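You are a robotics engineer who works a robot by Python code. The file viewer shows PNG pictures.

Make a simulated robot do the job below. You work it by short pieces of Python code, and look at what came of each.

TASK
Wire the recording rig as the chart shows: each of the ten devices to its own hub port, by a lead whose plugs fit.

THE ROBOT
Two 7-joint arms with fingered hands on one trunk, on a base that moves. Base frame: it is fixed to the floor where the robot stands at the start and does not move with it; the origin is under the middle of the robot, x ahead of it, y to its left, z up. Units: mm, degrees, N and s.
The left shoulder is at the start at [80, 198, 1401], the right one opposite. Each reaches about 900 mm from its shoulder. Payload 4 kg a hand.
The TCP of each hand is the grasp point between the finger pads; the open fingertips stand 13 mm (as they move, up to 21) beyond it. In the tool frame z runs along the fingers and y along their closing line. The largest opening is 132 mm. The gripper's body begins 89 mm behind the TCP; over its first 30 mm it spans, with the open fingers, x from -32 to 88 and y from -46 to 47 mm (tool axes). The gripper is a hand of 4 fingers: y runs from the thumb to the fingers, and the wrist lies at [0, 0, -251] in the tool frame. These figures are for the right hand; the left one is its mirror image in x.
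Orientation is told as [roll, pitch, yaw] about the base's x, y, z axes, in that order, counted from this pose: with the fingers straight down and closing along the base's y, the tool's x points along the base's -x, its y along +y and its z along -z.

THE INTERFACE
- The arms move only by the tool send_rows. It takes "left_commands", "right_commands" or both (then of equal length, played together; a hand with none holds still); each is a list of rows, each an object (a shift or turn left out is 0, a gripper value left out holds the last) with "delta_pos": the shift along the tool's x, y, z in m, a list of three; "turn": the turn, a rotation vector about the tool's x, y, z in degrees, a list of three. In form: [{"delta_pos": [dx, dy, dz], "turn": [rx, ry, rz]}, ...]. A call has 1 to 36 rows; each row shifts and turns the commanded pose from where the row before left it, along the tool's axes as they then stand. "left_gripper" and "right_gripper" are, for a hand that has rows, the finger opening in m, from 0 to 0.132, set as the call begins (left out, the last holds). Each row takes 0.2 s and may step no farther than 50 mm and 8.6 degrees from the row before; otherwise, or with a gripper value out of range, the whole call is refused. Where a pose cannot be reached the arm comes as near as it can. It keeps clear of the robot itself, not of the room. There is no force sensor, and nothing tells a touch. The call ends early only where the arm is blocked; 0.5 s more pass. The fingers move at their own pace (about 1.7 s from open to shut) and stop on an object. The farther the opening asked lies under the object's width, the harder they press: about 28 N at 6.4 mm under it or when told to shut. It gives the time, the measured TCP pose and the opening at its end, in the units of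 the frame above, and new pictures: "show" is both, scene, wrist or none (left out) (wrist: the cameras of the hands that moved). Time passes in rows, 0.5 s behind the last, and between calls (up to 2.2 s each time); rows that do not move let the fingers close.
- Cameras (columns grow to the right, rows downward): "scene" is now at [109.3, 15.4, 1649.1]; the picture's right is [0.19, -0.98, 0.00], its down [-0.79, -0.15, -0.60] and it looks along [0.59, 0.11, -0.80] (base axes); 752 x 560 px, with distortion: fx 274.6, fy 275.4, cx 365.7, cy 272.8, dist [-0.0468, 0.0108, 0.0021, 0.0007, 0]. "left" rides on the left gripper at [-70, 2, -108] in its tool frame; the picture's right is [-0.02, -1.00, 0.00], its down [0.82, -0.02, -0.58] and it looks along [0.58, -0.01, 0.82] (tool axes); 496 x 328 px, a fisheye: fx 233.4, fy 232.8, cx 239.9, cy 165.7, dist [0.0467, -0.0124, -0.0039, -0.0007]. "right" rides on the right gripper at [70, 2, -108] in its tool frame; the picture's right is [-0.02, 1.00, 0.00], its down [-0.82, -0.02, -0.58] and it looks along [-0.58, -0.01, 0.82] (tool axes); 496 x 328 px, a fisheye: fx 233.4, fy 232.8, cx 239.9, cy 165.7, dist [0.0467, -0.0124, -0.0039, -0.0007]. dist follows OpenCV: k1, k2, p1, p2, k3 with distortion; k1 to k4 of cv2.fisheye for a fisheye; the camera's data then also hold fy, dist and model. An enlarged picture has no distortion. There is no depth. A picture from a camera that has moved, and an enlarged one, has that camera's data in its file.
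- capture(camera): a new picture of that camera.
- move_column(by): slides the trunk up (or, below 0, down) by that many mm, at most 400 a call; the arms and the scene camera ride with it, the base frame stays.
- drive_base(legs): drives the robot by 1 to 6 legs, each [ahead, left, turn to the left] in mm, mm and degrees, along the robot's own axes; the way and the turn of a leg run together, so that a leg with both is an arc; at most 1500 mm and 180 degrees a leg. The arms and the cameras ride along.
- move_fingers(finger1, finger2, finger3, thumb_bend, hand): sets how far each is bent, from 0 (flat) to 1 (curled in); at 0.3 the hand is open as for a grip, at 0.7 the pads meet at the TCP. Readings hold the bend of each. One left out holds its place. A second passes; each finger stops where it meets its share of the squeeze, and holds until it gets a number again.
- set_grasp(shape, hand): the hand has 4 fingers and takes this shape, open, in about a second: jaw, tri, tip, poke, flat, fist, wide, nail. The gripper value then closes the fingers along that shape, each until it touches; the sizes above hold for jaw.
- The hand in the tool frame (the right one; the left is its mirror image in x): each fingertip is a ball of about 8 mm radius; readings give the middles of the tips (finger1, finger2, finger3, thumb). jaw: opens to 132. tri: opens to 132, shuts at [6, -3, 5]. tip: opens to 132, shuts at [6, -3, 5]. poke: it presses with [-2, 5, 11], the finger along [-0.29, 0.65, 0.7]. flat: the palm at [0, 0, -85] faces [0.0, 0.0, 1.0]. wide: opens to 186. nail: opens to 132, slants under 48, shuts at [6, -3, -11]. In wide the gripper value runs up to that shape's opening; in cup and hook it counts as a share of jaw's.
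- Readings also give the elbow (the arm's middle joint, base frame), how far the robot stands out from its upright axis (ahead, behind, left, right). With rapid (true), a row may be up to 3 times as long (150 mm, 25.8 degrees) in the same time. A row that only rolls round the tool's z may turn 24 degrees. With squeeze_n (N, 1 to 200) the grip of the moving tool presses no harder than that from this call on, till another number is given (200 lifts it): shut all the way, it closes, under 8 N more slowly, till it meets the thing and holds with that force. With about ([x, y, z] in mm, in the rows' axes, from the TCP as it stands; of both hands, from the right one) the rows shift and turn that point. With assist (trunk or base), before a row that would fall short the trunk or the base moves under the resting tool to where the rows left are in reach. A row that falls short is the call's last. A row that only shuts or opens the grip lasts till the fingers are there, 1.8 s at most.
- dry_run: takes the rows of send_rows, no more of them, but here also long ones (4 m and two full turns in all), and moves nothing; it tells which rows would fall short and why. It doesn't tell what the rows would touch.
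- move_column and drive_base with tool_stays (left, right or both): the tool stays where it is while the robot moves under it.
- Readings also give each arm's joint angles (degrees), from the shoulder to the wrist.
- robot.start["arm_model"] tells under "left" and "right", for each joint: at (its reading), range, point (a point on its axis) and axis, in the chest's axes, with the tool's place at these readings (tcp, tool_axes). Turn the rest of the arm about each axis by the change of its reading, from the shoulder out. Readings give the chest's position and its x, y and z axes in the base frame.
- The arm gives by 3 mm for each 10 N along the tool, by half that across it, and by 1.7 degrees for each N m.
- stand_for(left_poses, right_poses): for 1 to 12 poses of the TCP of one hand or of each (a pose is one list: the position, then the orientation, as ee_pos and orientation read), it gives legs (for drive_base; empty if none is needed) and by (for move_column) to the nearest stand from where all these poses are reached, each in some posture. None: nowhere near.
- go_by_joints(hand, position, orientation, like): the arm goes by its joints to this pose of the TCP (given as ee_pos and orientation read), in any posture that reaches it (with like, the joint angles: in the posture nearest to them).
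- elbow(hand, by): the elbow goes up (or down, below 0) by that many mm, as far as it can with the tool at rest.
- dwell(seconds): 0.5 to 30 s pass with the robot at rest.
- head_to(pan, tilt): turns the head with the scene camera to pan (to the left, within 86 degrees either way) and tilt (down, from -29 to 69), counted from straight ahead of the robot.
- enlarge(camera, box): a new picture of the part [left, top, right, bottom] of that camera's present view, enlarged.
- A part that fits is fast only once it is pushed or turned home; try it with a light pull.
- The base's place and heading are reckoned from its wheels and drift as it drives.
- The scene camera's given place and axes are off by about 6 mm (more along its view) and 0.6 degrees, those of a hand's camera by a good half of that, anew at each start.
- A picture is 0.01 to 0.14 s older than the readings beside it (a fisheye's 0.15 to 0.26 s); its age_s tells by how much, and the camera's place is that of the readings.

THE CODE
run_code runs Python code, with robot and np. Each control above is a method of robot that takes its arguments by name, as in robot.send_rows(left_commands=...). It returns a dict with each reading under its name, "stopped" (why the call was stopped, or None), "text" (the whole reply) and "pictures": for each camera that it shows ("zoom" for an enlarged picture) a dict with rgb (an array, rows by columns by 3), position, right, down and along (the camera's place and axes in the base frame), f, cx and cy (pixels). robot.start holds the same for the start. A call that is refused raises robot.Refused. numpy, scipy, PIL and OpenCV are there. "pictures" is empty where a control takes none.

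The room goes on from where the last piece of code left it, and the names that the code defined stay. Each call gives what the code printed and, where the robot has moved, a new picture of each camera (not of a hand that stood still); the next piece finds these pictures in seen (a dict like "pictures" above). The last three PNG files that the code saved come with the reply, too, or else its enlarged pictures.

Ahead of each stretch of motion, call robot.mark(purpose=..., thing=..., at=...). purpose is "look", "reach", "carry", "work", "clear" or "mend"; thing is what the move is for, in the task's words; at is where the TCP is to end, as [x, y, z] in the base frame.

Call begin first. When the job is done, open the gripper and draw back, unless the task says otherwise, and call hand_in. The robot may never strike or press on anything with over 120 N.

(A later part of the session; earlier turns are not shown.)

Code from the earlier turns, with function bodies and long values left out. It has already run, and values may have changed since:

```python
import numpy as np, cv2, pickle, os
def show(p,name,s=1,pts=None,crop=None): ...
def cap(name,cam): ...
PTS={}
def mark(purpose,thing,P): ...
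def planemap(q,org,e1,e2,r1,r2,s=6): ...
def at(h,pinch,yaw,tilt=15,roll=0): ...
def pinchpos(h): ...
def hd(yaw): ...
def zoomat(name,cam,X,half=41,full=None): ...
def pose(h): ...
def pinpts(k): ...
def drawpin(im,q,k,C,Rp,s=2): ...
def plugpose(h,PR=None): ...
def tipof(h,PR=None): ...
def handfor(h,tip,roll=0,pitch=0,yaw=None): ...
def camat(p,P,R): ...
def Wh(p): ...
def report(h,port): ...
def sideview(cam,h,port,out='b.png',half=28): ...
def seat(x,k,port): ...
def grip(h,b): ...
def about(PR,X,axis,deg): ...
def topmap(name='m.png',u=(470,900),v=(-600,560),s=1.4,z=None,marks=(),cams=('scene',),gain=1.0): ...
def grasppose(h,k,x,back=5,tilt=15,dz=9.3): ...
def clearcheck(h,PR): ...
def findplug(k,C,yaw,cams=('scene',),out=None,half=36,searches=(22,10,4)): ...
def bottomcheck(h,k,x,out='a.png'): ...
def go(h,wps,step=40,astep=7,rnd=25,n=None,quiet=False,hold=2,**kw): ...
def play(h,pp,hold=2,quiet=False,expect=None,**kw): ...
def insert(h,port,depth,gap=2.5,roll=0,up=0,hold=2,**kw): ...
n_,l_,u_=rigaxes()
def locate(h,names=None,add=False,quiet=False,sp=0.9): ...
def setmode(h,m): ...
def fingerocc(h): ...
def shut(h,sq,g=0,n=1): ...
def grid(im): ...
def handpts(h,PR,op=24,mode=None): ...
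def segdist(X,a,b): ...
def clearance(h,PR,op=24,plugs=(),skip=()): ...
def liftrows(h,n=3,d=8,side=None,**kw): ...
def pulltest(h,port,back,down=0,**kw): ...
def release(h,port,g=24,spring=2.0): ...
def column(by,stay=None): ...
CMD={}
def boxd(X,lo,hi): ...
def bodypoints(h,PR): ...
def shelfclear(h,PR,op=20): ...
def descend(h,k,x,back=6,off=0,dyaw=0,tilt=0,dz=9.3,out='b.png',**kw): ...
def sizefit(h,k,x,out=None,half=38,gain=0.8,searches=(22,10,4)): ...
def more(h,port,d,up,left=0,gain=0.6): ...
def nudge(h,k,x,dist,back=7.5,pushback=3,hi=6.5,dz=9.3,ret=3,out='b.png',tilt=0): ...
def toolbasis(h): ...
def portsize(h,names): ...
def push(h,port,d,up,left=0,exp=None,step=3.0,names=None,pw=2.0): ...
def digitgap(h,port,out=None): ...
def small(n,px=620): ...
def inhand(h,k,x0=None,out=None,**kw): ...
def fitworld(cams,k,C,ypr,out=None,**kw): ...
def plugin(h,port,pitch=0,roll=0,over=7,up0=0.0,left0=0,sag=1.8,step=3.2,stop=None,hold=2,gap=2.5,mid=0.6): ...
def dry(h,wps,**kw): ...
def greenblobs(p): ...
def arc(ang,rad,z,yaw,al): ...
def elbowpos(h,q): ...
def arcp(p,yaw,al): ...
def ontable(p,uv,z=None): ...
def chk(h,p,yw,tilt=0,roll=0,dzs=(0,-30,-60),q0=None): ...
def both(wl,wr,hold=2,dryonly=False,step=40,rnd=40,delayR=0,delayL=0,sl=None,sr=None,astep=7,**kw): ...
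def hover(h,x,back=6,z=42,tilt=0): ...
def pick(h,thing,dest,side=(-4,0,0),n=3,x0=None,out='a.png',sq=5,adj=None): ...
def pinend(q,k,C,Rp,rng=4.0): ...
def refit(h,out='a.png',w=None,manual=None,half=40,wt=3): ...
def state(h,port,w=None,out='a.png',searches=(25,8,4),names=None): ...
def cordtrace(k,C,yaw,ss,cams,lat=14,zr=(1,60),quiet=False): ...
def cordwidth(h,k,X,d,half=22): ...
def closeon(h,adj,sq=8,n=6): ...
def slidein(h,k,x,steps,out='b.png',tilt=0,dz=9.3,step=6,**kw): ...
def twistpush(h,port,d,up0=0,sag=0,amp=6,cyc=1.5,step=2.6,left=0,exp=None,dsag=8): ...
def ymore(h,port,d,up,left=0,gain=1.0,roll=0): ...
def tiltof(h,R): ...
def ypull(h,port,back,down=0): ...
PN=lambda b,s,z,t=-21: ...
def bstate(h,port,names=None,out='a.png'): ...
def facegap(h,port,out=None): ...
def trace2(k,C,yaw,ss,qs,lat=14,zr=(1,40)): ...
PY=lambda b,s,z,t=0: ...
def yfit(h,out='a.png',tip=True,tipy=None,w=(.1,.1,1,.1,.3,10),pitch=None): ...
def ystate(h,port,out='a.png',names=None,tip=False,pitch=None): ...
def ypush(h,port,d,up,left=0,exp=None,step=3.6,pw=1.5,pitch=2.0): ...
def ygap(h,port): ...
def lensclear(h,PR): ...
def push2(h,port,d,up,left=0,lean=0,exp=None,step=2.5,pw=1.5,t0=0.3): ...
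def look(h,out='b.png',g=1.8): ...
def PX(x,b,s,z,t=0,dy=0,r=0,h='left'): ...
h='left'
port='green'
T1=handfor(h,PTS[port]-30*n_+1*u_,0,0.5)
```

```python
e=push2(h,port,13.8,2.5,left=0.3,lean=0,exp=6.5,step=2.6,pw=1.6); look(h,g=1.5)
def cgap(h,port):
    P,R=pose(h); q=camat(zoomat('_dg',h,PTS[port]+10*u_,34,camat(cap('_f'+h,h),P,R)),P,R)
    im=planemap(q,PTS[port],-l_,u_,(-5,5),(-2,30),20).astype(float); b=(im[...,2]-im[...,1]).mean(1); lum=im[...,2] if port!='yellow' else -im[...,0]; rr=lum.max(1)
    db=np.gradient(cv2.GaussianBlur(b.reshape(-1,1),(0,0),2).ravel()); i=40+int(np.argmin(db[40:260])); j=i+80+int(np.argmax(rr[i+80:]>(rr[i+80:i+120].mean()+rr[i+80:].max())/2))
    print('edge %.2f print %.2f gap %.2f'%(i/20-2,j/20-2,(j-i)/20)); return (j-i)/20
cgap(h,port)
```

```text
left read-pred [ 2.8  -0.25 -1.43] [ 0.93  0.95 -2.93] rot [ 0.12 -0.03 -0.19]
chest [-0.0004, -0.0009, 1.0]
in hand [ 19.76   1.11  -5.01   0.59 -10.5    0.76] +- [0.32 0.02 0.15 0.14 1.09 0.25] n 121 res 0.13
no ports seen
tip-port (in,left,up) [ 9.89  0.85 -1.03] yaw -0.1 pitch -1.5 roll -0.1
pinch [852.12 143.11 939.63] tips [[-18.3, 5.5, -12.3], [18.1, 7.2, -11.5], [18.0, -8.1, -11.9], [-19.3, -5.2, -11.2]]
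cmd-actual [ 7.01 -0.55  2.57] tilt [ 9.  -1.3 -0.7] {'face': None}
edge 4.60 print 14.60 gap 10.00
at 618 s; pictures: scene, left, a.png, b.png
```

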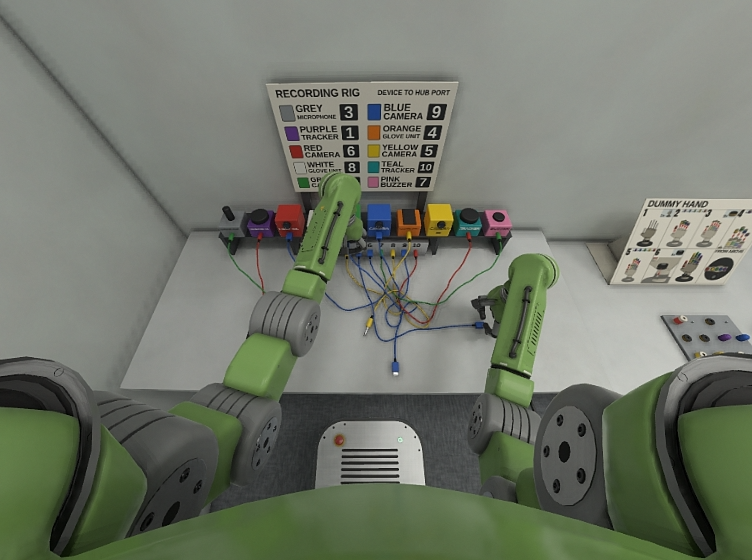

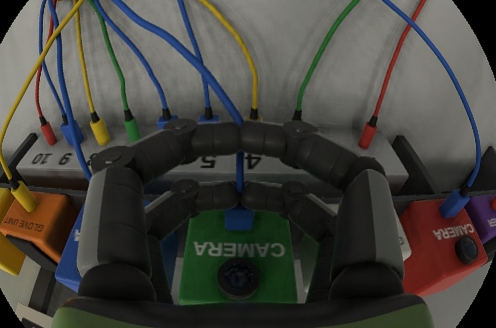

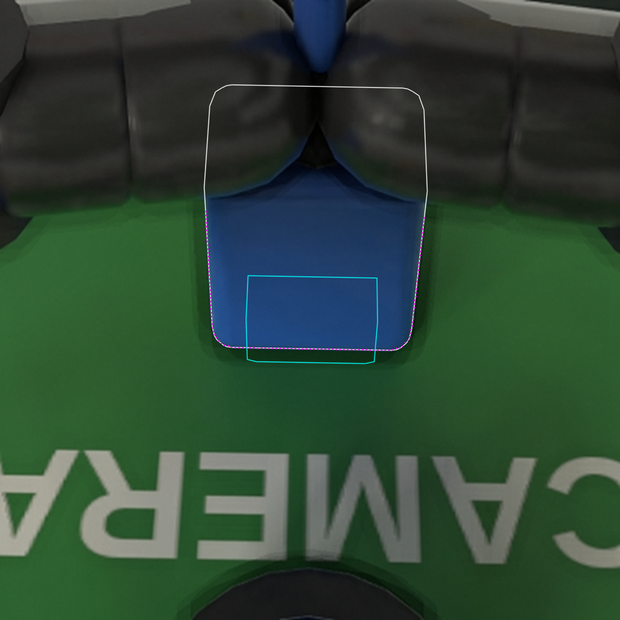

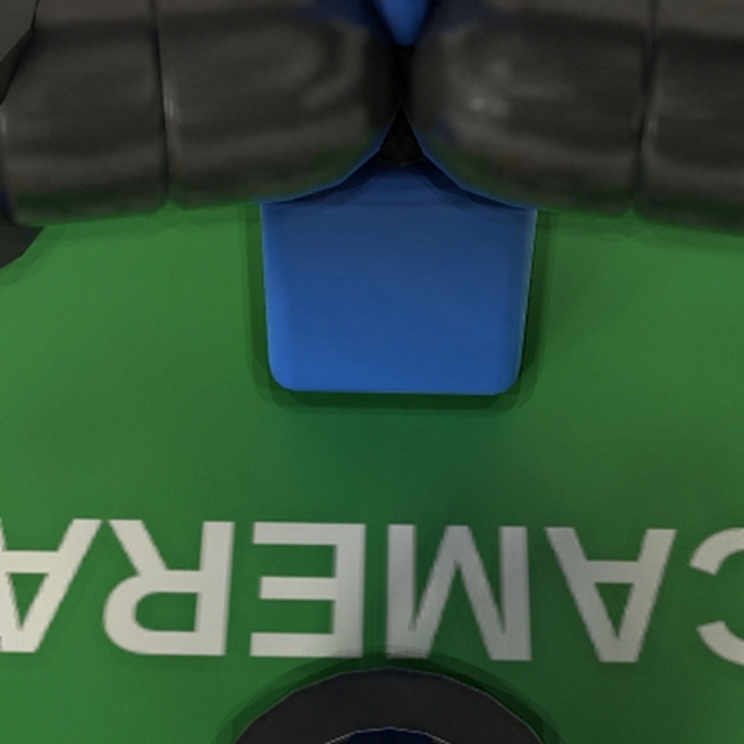

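```python
P,R=pose(h); mark('work','plug in green camera: light pull',P-2*n_); d=-10.6*n_-2.5*u_+0.2*l_
r=play(h,[(P,R),(P+d/2,R),(P+d,R)],hold=2,expect=(P-1.0*n_,R),quiet=True); CMD[h]=(CMD[h][0]+d,CMD[h][1])
e=state(h,port); print('cmd-actual',CMD[h][0]-pose(h)[0]); cgap(h,port)
topmap('m.png',u=(450,800),v=(-330,170),s=2.2)
xx=findplug('B',np.array([508,13,0.]),178); xa=findplug('Y',np.array([637,82,0.]),160)
for hh in('left','right'):
    for yw in (xx[3],xx[3]-10,xx[3]-360): chk(hh,xx[:3]-20*hd(xx[3])+[0,0,3],yw,dzs=(0,))
```

```text
left read-pred [-0.04 -0.14  0.15] [ 0.13  0.5  -0.64] rot [0.33 0.   0.13]
in hand [ 21.72   0.96  -5.77   0.22 -10.54   0.5 ] +- [0.31 0.02 0.15 0.11 0.91 0.24] n 129 res 0.12
no ports seen
tip-port (in,left,up) [10.96  0.67 -1.6 ] yaw -0.4 pitch -1.6 roll 0.1
pinch [851.14 143.16 939.52] tips [[-18.3, 5.5, -12.3], [17.5, 7.2, -10.9], [18.3, -8.4, -11.1], [-18.7, -5.4, -11.3]]
cmd-actual [-2.61 -0.31  0.18]
edge 4.70 print 14.65 gap 9.95
plug [509.51  14.17 826.01 177.93  -0.     0.  ] n [67] res 0.86
plug [634.79  82.47 827.26 158.68  -0.     0.  ] n [52] res 0.58
left [529.  13. 829.] 177.92504249309368 (0, [-47, -34, 90, 28, 32, -103, 167], np.float64(0.0))
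left [529.  13. 829.] 167.92504249309368 (0, [-47, -33, 89, 29, 32, -103, 157], np.float64(0.0))
left [529.  13. 829.] -182.07495750690632 (0, [-47, -34, 90, 28, 32, -103, 167], np.float64(0.0))
right [529.  13. 829.] 177.92504249309368 (0, [-27, -48, 73, 70, 38, -116, 157], np.float64(0.0))
right [529.  13. 829.] 167.92504249309368 (0, [-26, -49, 74, 69, 38, -115, 166], np.float64(0.0))
right [529.  13. 829.] -182.07495750690632 (0, [-27, -48, 73, 70, 38, -116, 157], np.float64(0.0))
at 620 s; pictures: scene, a.png, m.png
```

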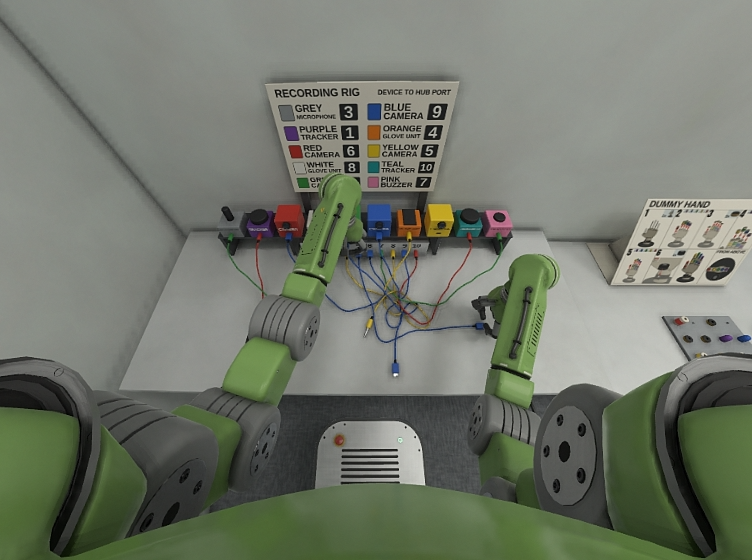

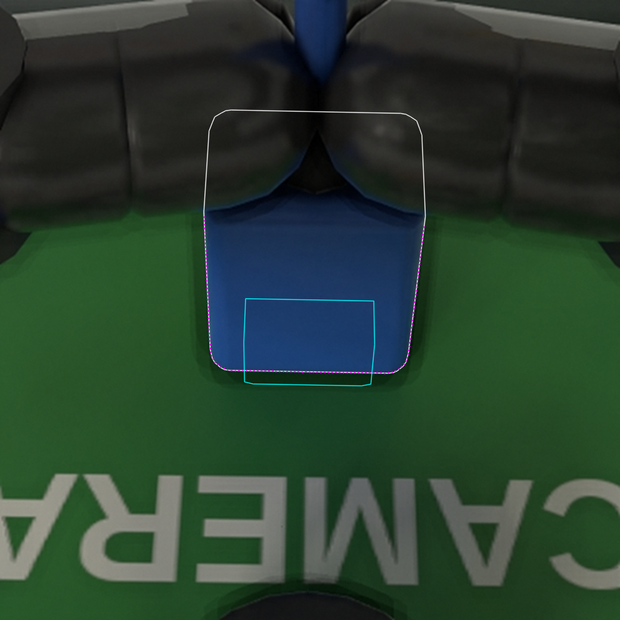

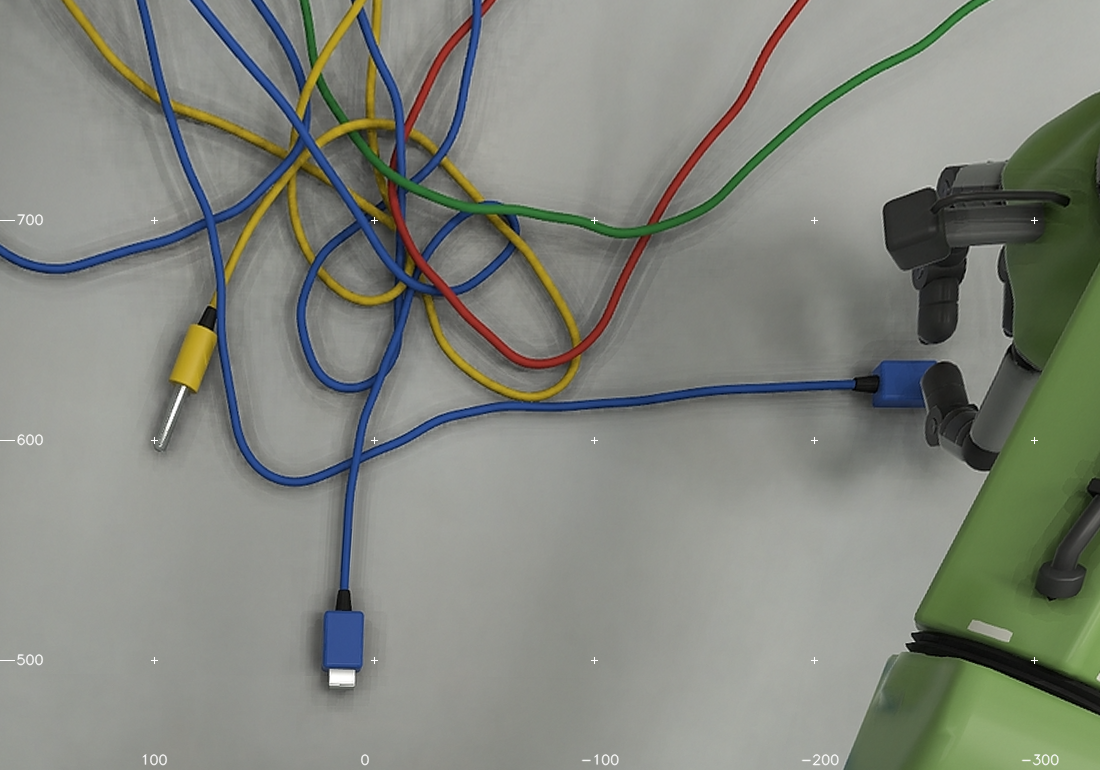

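```python
p0=pinchpos(h)
w=[at(h,p0+[-12,0,18],0,8),at(h,[745,150,968],32,3),at(h,[605,70,925],118,0),PX(xx,24,0,48,-2,dy=-6)]
pp=dry(h,w,step=44,astep=8.0,rnd=40)
```

```text
24 rows
every row is in reach
left fingertips at the last pose, as now bent (base frame): [[555.0, 120.0, 870.0], [519.0, 120.0, 867.0], [520.0, 105.0, 867.0], [556.0, 110.0, 869.0]]
at 620 s; pictures: scene
```

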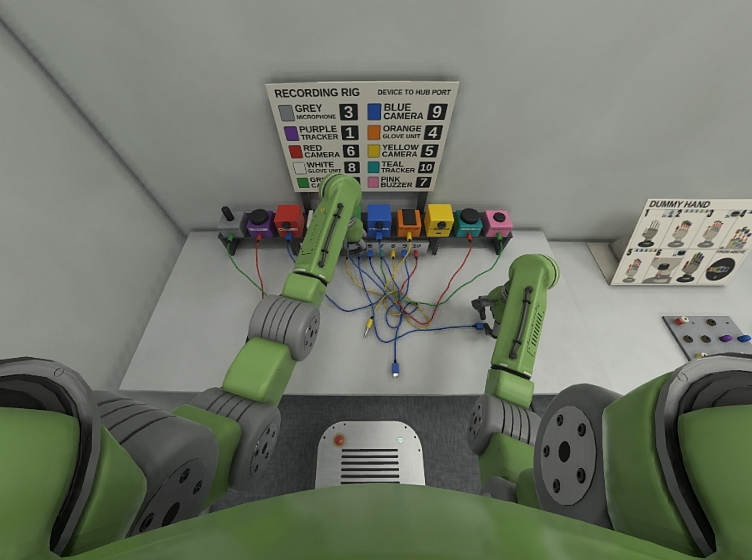

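```python
p0=release(h,port,g=14,spring=1.8)
w[0]=at(h,p0+[-12,0,18],0,8)
mark('reach','blue plug for hub port 2',PX(xx,20.5,0,9.3,0,dy=-5)[0])
r=go(h,w,step=44,astep=8.0,rnd=40)
y=fitworld([h],'B',xx[:3],[xx[3],-4,0],'a.png',searches=(40,22,10,6,4),w=(.02,.02,.3,.02,.05,.3),half=40); print(y)
p=cap('l',h); show(p,'b.png',s=2)
```

```text
t 620.7 w 15.0 [[-18.4, 16.0, -10.7], [17.7, 16.0, -11.1], [17.7, -15.3, -11.0], [-18.7, -14.5, -11.0]]
  left read-pred [ 2.56 -0.89 -0.55] [-0.13 -3.06 -1.02] rot [-0.14 -0.12 -0.02]
t 626.0 stopped None
left pinch [534.54  11.59 867.58] tilt 2.1 q [-47.4, -36.7, 96.1, 30.9, 32.9, -107.3, 163.6] tips [[17.7, 16.0, -11.1], [17.7, -15.3, -11.0]] bend [0.71, 0.71, 0.71, 0.56]
plug [508.68  14.21 824.71 178.56   1.04  -0.22] n [181] res 0.18
[508.68  14.21 824.71 178.56   1.04  -0.22]
at 626 s; pictures: scene, left, a.png, b.png
```

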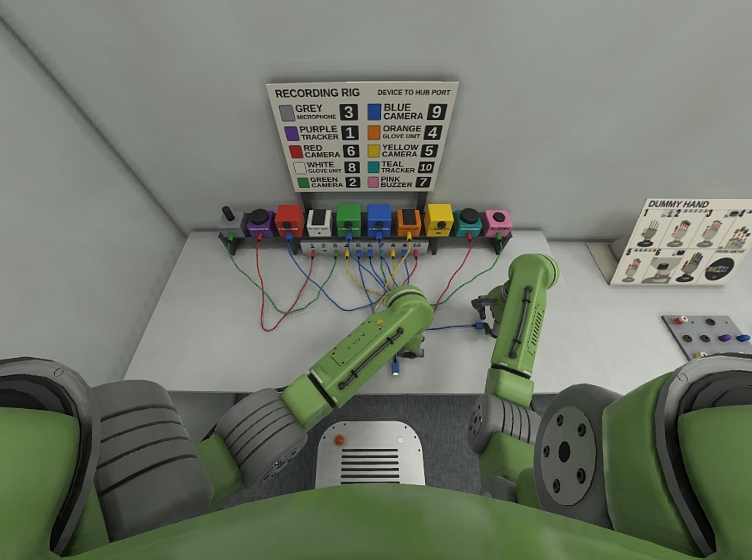

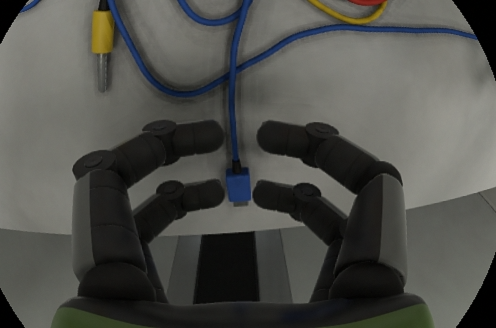

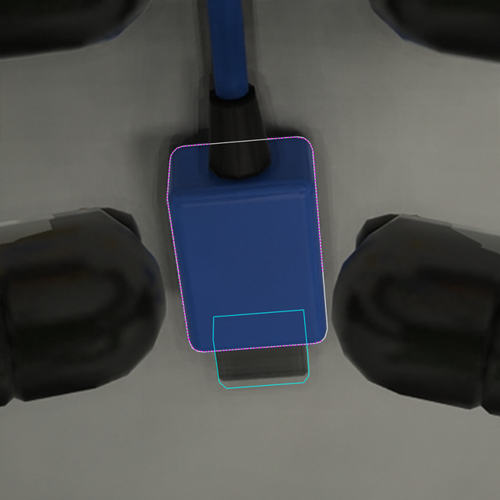

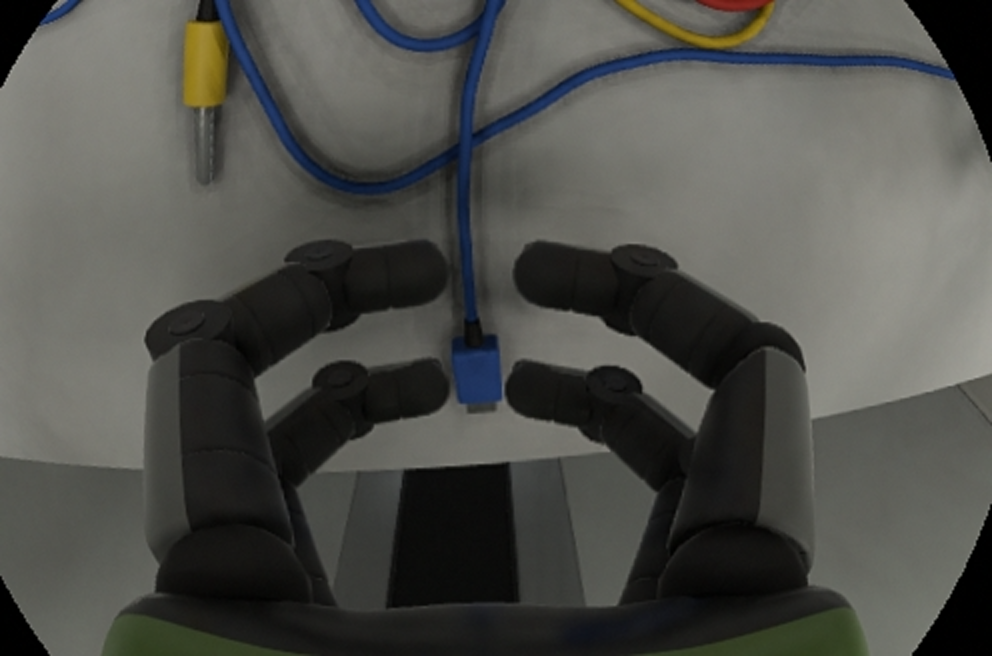

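```python
xx=sizefit(h,'B',np.r_[y[:2],826,y[3],0,0],searches=(8,4))
x=descend(h,'B',xx,back=21.4,dyaw=-4,dz=9.3,out='b.png')
```

```text
plug [509.07  14.11 825.35 178.51   0.    -0.  ] n [190] res 0.30
height corr 0.53
plug [509.17  14.1  826.01 178.54   0.    -0.  ] n [189] res 0.29
  left read-pred [-1.28  1.49 -1.51] [-1.74  0.66 -0.43] rot [-0.02  0.04  0.15]
t 627.7 stopped None
left pinch [529.7   14.13 829.07] tilt 0.0 q [-46.7, -33.6, 90.3, 29.1, 32.4, -103.5, 163.8] tips [[17.7, 16.0, -11.1], [17.7, -15.3, -11.0]] bend [0.71, 0.71, 0.71, 0.56]
pinch-G [-0.86  0.57 -0.54]
expected [20.44  1.93 -3.07]
in hand [21.44  1.54 -3.93  3.69  0.43 -0.03] +- [0.12 0.01 0.11 0.08 0.21 0.1 ] n 203 res 0.11
at 628 s; pictures: scene, left, b.png
```

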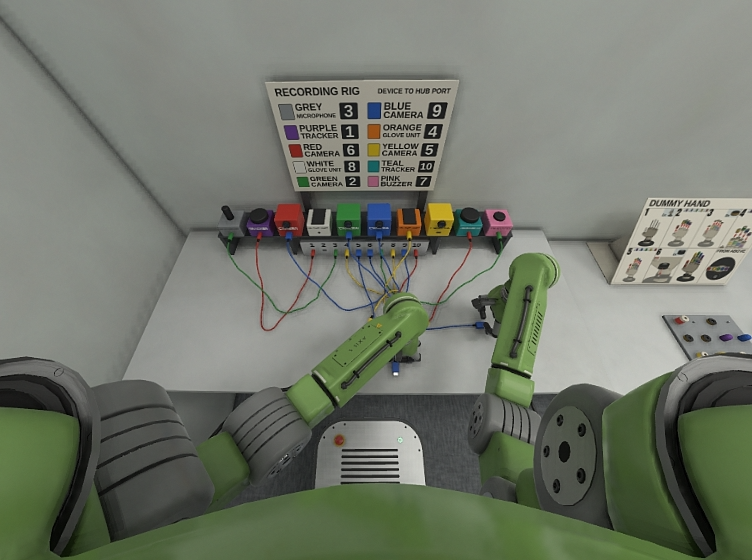

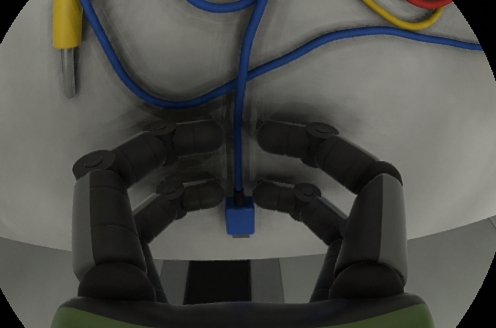

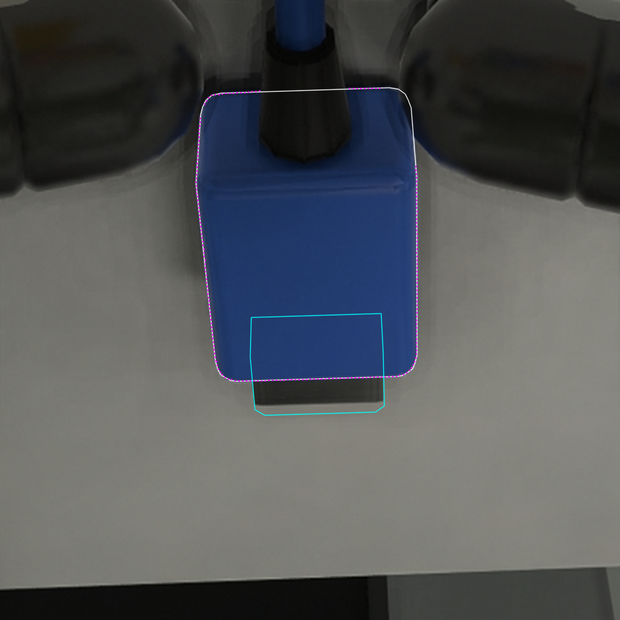

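```python
f=hd(xx[3]-4); lf=hd(xx[3]+86); port='h2'
dest=at(h,PTS[port]-33*n_+[0,0,3],0,0)[0]
x=pick(h,'blue plug for hub port 2',dest,side=(5,5,0),adj=1.0*f+0.2*lf+np.array([0,0,-0.7]),x0=np.array([22,0,-3.5,0,-3,0.]))
T1=handfor(h,PTS[port]-45*n_+12*u_,0,0.5); print(tiltof(h,T1[1]))
w=[at(h,[575,85,900],140,0),at(h,[670,175,905],72,0),at(h,[735,222,888],22,2)]
pp=dry(h,w+[T1],step=30,astep=7.5,rnd=40)
Tf=handfor(h,PTS[port]+9.5*n_,0,0.5); clearance(h,Tf,op=0)
```

```text
w 0.1 [[-18.1, 7.5, -10.0], [18.1, 9.3, -10.8], [17.9, -9.4, -11.5], [-19.4, -8.4, -10.3]]
  left read-pred [-1.05 -0.66 -1.16] [-0.81  0.62 -1.69] rot [-0.14  0.    0.02]
t 630.5 w 0.1 [[-17.8, 7.6, -11.1], [17.7, 9.2, -11.0], [18.1, -7.9, -10.8], [-19.6, -7.6, -10.9]]
in hand [21.97  0.36 -4.78  0.54 -4.25 -0.36] +- [0.28 0.02 0.13 0.11 1.05 0.26] n 139 res 0.12
(np.float64(4.744779449562479), np.float64(-1.2706785557226428), np.float64(0.40226886313851085))
25 rows
every row is in reach
left fingertips at the last pose, as now bent (base frame): [[705.0, 365.0, 863.0], [740.0, 369.0, 866.0], [738.0, 385.0, 866.0], [701.0, 378.0, 863.0]]
clearance {'face': 24.1, 'table': 21.1, 'h1': 4.1, 'h3': 3.8}
at 631 s; pictures: scene, left, a.png
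```

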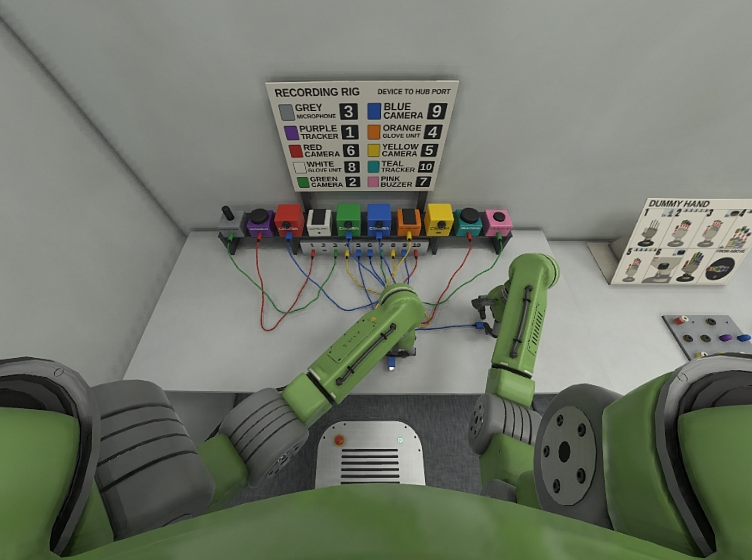

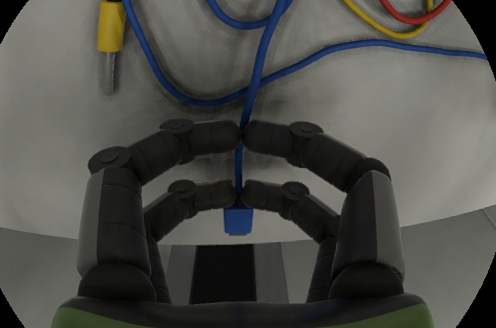

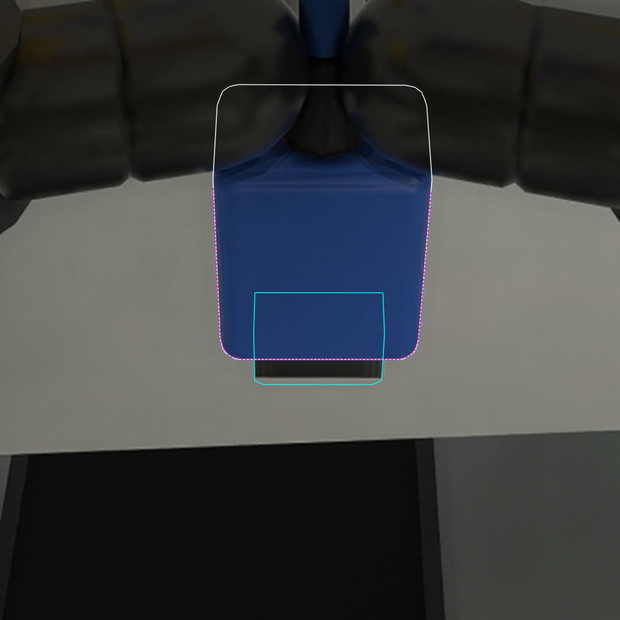

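```python
r=go(h,w,step=30,astep=7.5,rnd=40,hold=1)
x=inhand(h,'B',out='a.png',w=[.1,.1,1,.1,.3,.3],searches=(20,8,4))
topmap('m.png',u=(560,860),v=(-200,260),s=2.6)
```

```text
left read-pred [ 1.26 -0.94  1.32] [0.35 0.84 0.1 ] rot [ 0.42 -0.14 -0.07]
t 635.3 stopped None
left pinch [735.65 221.85 888.68] tilt 2.3 q [-9.6, -13.7, 66.6, 49.3, 42.3, -124.9, -15.0] tips [[18.5, 6.2, -11.5], [18.5, -7.1, -10.7]] bend [0.76, 0.75, 0.75, 0.86]
in hand [22.09  0.14 -6.85 -0.45 -5.47 -5.31] +- [0.32 0.05 0.48 0.32 2.17 0.39] n 124 res 0.15
at 635 s; pictures: scene, left, a.png, m.png
```

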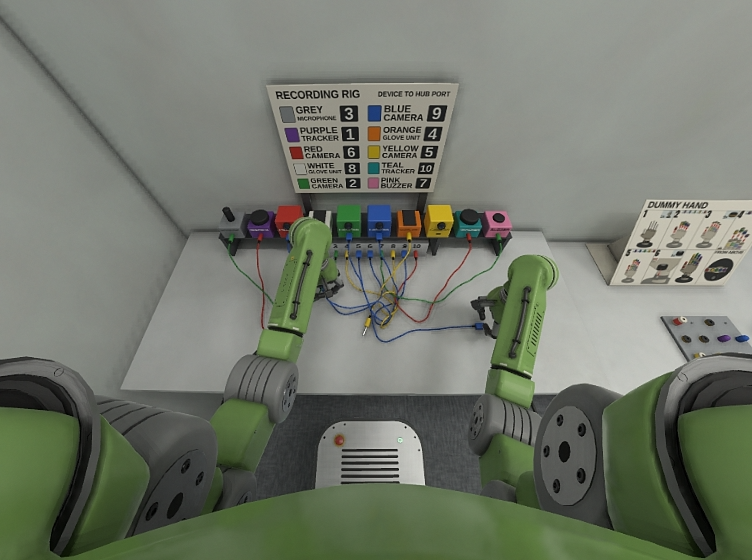

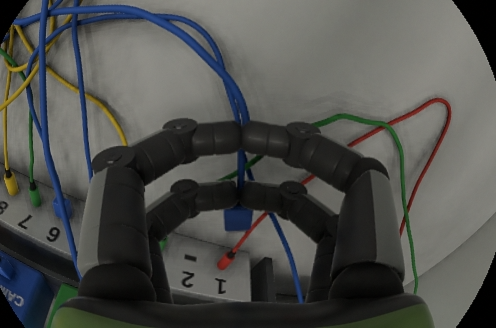

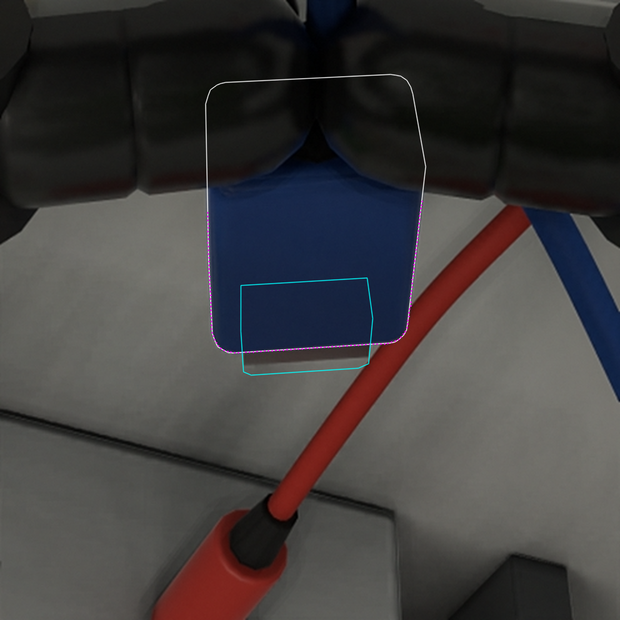

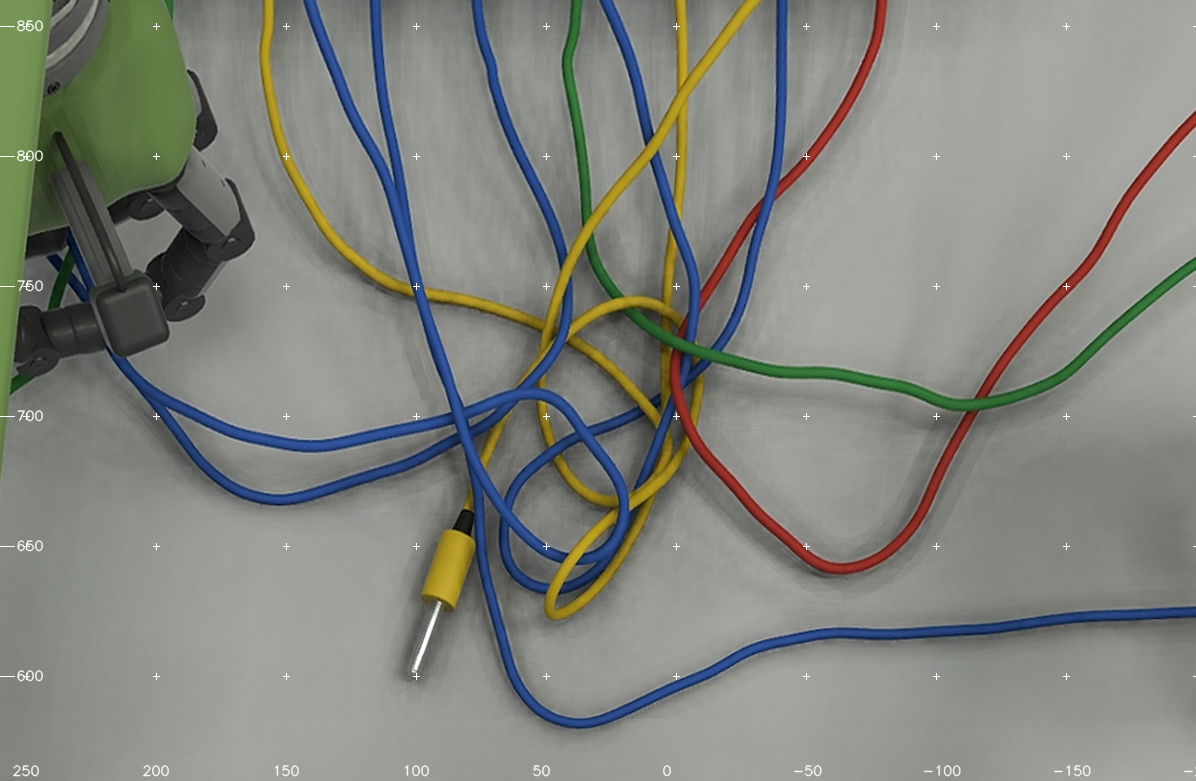

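```python
T1=handfor(h,PTS[port]-30*n_+7*u_,0,0.5); print(tiltof(h,T1[1]))
Tf=handfor(h,PTS[port]+9.5*n_,0,0.5); clearance(h,Tf,op=0)
r=go(h,[T1],step=18,astep=5,rnd=20)
e=state(h,port); look(h,g=2.0)
topmap('m.png',u=(560,860),v=(-200,260),s=2.6)
```

```text
(np.float64(5.988555339077124), np.float64(-0.7612298890814231), np.float64(5.259332638690763))
clearance {'face': 24.5, 'table': 21.1, 'h1': 8.0, 'h3': 2.8}
  left read-pred [0.93 0.5  1.14] [ 0.87  3.33 -1.29] rot [-0.25  0.12 -0.03]
t 637.4 stopped None
left pinch [811.67 231.07 861.45] tilt 7.7 q [-8.5, 5.2, 48.3, 43.4, 30.7, -111.8, -45.9] tips [[18.5, 6.2, -11.5], [18.5, -7.1, -10.7]] bend [0.76, 0.75, 0.75, 0.86]
in hand [22.42  0.   -6.59 -0.6  -6.64 -5.25] +- [0.29 0.05 0.41 0.29 1.93 0.36] n 126 res 0.14
locate ['h2'] corr [ 0.21 -0.93  0.31  0.   -0.   -0.01] +- [0.8  0.16 0.47] max res 0.1
tip-port (in,left,up) [-28.91   0.08   6.96] yaw -0.1 pitch -0.8 roll -0.2
pinch [811.88 230.14 861.76] tips [[-17.6, 6.2, -11.1], [18.5, 6.2, -11.5], [18.5, -7.1, -10.7], [-19.1, -5.6, -10.9]]
at 637 s; pictures: scene, left, a.png, b.png, m.png
```

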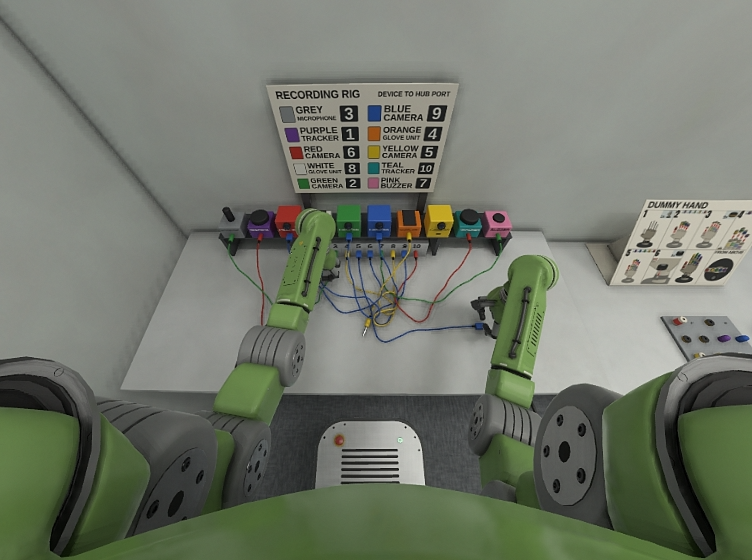

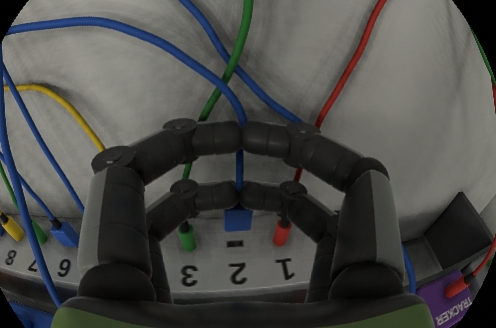

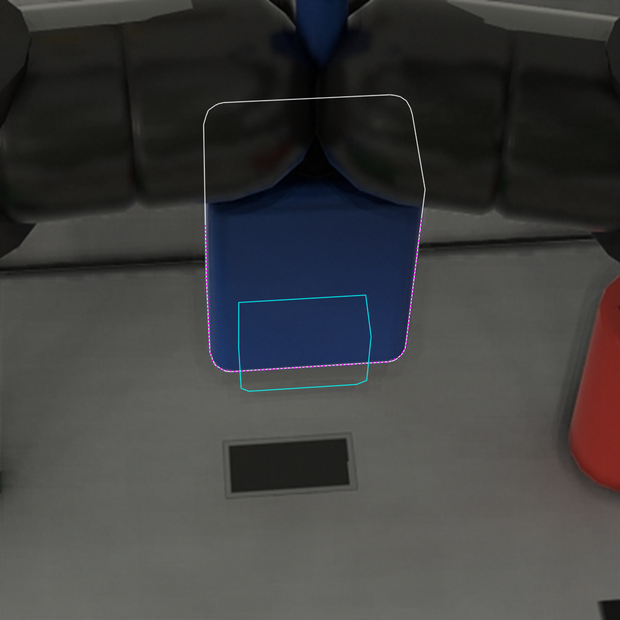

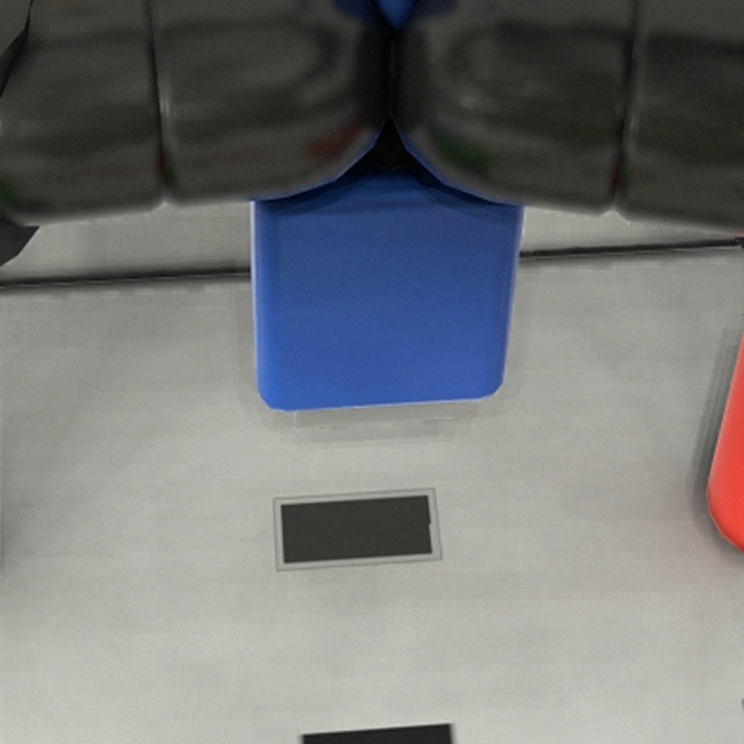

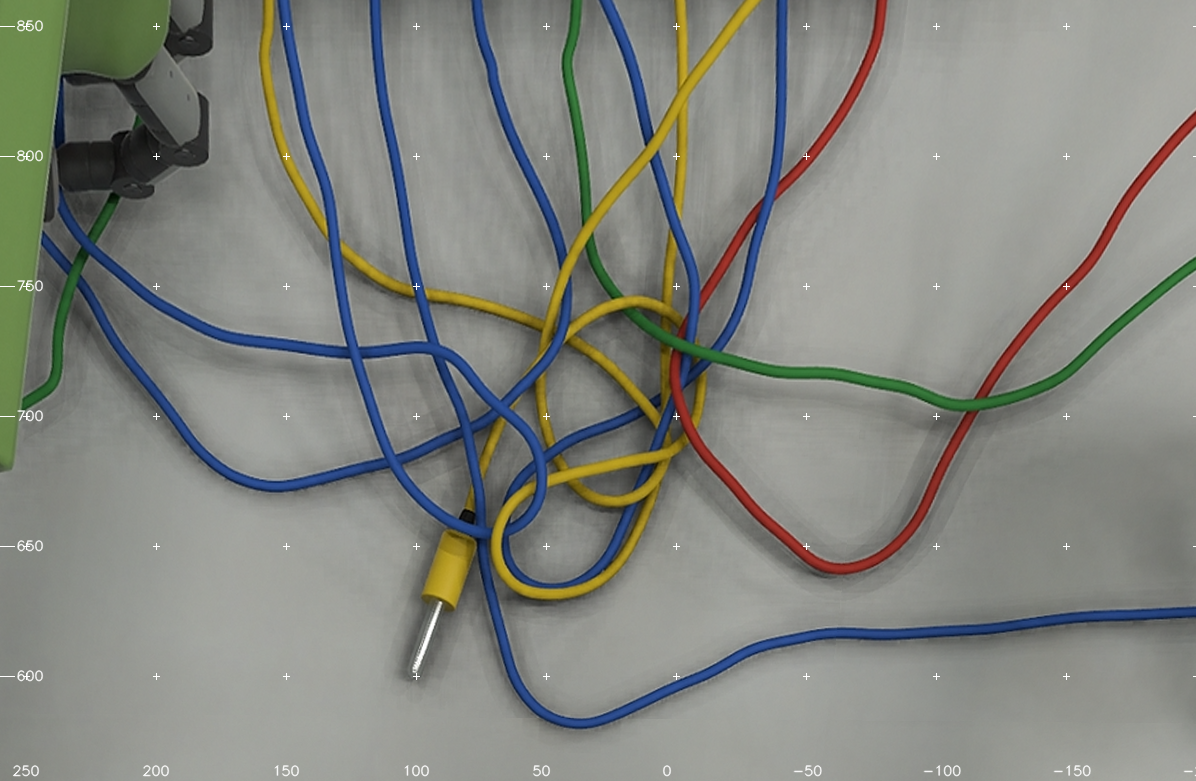

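```python
r=go(h,[handfor(h,PTS[port]-18*n_+1.5*u_,0,0.5),handfor(h,PTS[port]-10.5*n_+0.2*u_,0,0.5)],step=9,astep=2.5,rnd=4)
e=state(h,port); look(h,g=2.0)
```

```text
left read-pred [-0.85 -1.59  0.24] [-1.51 -0.53 -0.18] rot [-0.18 -0.05 -0.06]
t 638.7 stopped None
left pinch [829.67 229.32 854.  ] tilt 8.8 q [-8.5, 9.5, 44.1, 41.2, 28.2, -107.1, -47.9] tips [[18.5, 6.2, -11.5], [18.5, -7.1, -10.7]] bend [0.76, 0.75, 0.75, 0.86]
in hand [22.37 -0.03 -6.44 -0.62 -7.29 -5.2 ] +- [0.28 0.05 0.4  0.28 1.84 0.35] n 126 res 0.12
locate ['h2'] corr [ 0.07 -1.08  0.02  0.   -0.   -0.01] +- [0.79 0.15 0.45] max res 0.1
tip-port (in,left,up) [-11.01  -1.62   0.17] yaw -0.0 pitch -0.1 roll -0.1
pinch [829.74 228.23 854.02] tips [[-17.6, 6.2, -11.1], [18.5, 6.2, -11.5], [18.5, -7.1, -10.7], [-19.1, -5.6, -10.9]]
at 639 s; pictures: scene, left, a.png, b.png
```

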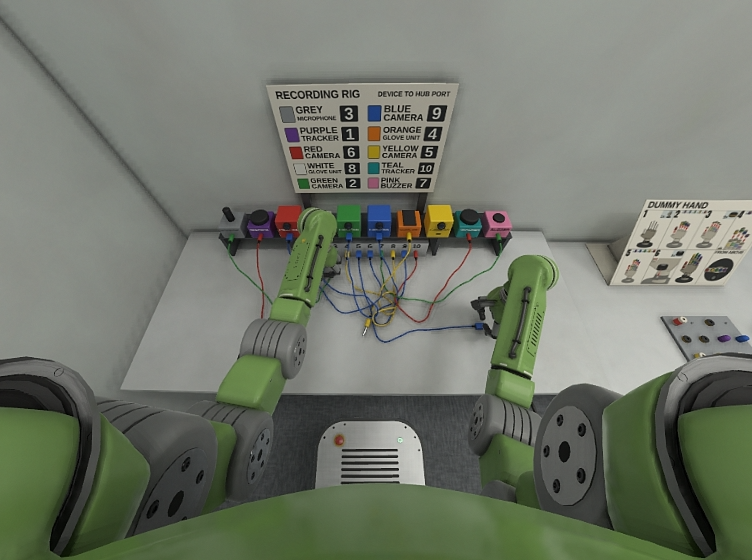

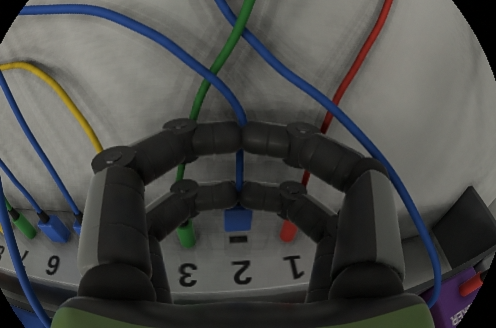

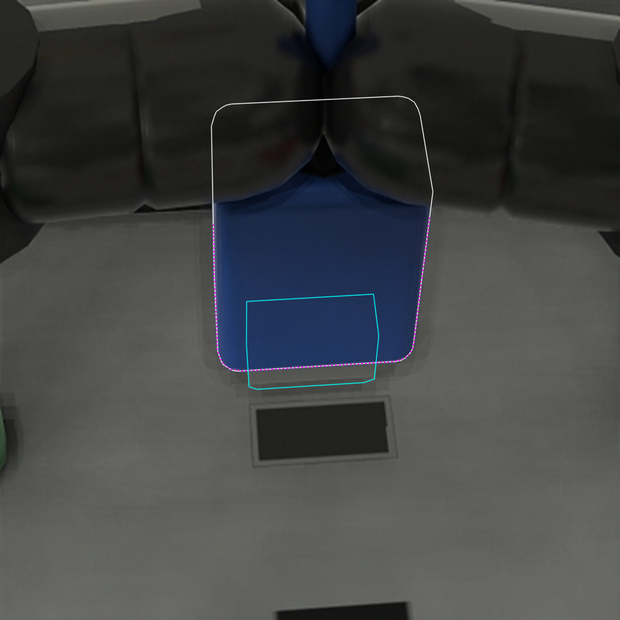

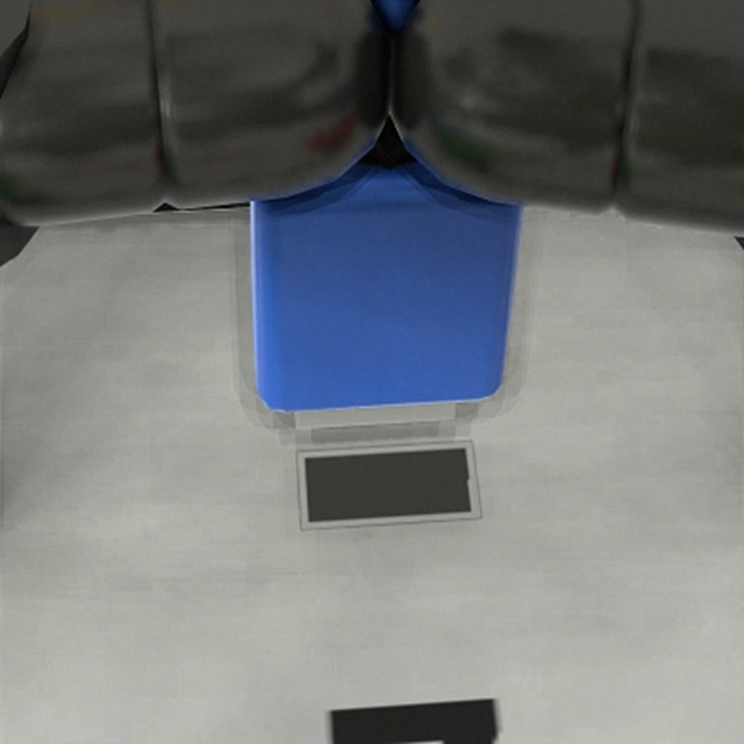

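```python
r=plugin(h,port,pitch=0.4,roll=0,over=8.2,sag=2.1,up0=0.0,left0=0.15,stop=0.0)
e=state(h,port); print('cmd-actual',CMD[h][0]-pose(h)[0]); look(h,g=2.0)
```

```text
left read-pred [ 1.24  1.06 -0.08] [1.21 2.31 0.31] rot [ 0.44  0.1  -0.01]
t 640.1 stopped None
left pinch [841.29 230.46 853.46] tilt 9.4 q [-8.4, 12.7, 41.9, 39.4, 26.8, -105.3, -48.8] tips [[18.5, 6.2, -11.5], [18.5, -7.1, -10.7]] bend [0.76, 0.75, 0.75, 0.86]
chest [0.0024, -0.0001, 1.0]
in hand [22.38 -0.1  -6.33 -0.69 -7.29 -5.12] +- [0.28 0.05 0.39 0.29 1.82 0.35] n 127 res 0.11
no ports seen
tip-port (in,left,up) [0.54 0.69 0.03] yaw -0.1 pitch 0.3 roll 0.5
pinch [841.29 230.46 853.46] tips [[-17.6, 6.2, -11.1], [18.5, 6.2, -11.5], [18.5, -7.1, -10.7], [-19.1, -5.6, -10.9]]
cmd-actual [-0.53 -0.73 -0.05]
at 640 s; pictures: scene, left, a.png, b.png
```

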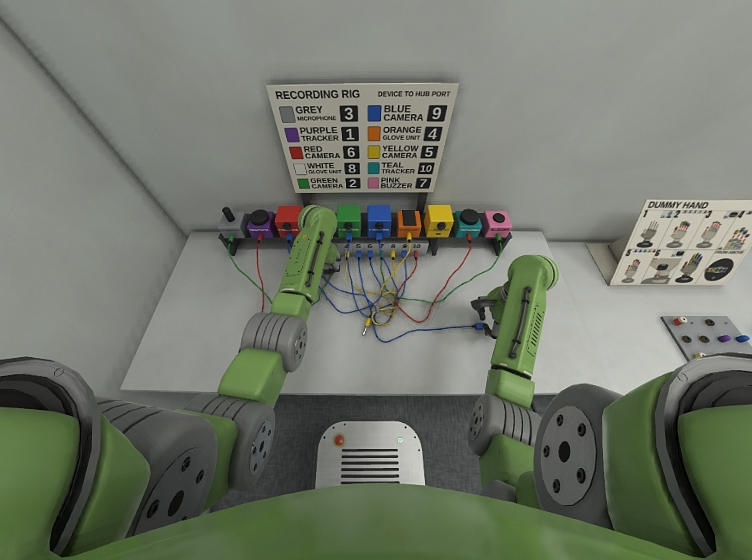

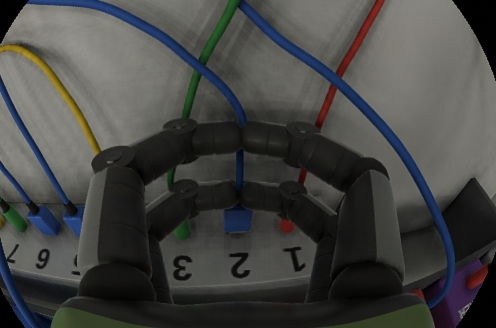

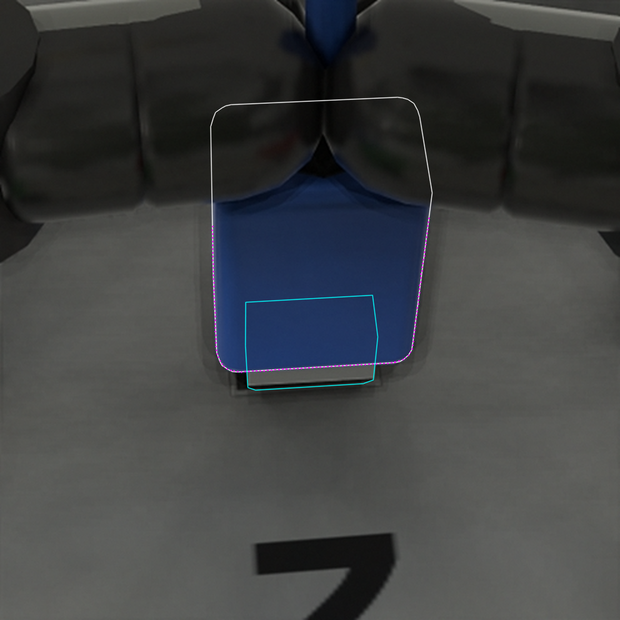

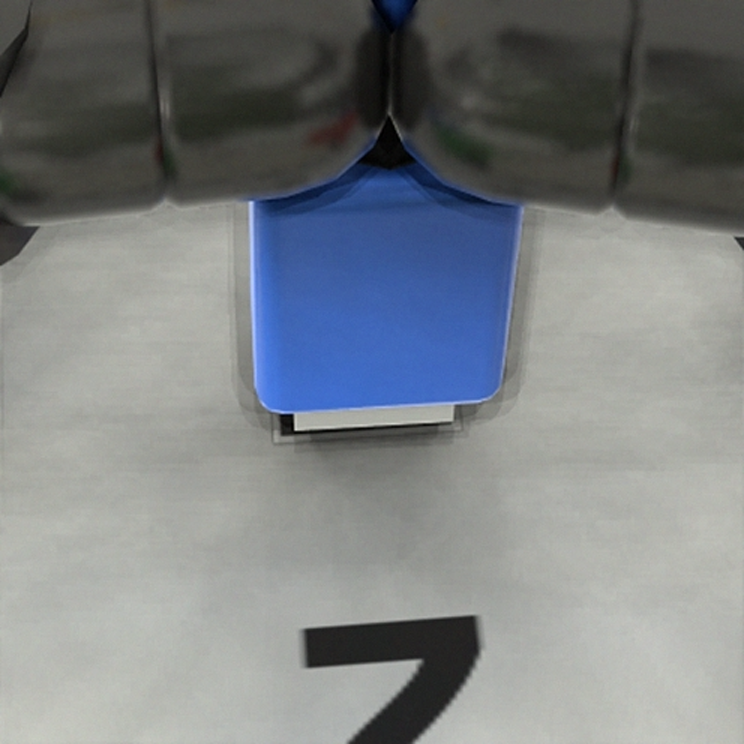

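```python
e=push2(h,port,5.2,0.3,left=-0.5,lean=0,exp=4.2,step=1.75,pw=1.0); look(h,g=2.0)
```

```text
left read-pred [-1.21  0.03 -0.58] [-0.82  1.65 -0.16] rot [ 0.04  0.14 -0.06]
chest [0.0018, -0.0002, 1.0]
in hand [22.22 -0.37 -6.86 -1.5  -8.6  -4.97] +- [0.3  0.06 0.46 0.37 2.07 0.39] n 122 res 0.10
no ports seen
tip-port (in,left,up) [ 4.22  0.   -1.24] yaw -0.8 pitch -1.2 roll 0.8
pinch [845.06 230.26 853.41] tips [[-17.5, 5.0, -11.5], [18.5, 6.2, -11.5], [18.5, -7.1, -10.7], [-19.1, -5.6, -10.9]]
cmd-actual [ 0.92 -1.11  0.26] tilt [ 7.5 -0.9  5.6] {'face': 36.7}
at 641 s; pictures: scene, left, a.png, b.png
```

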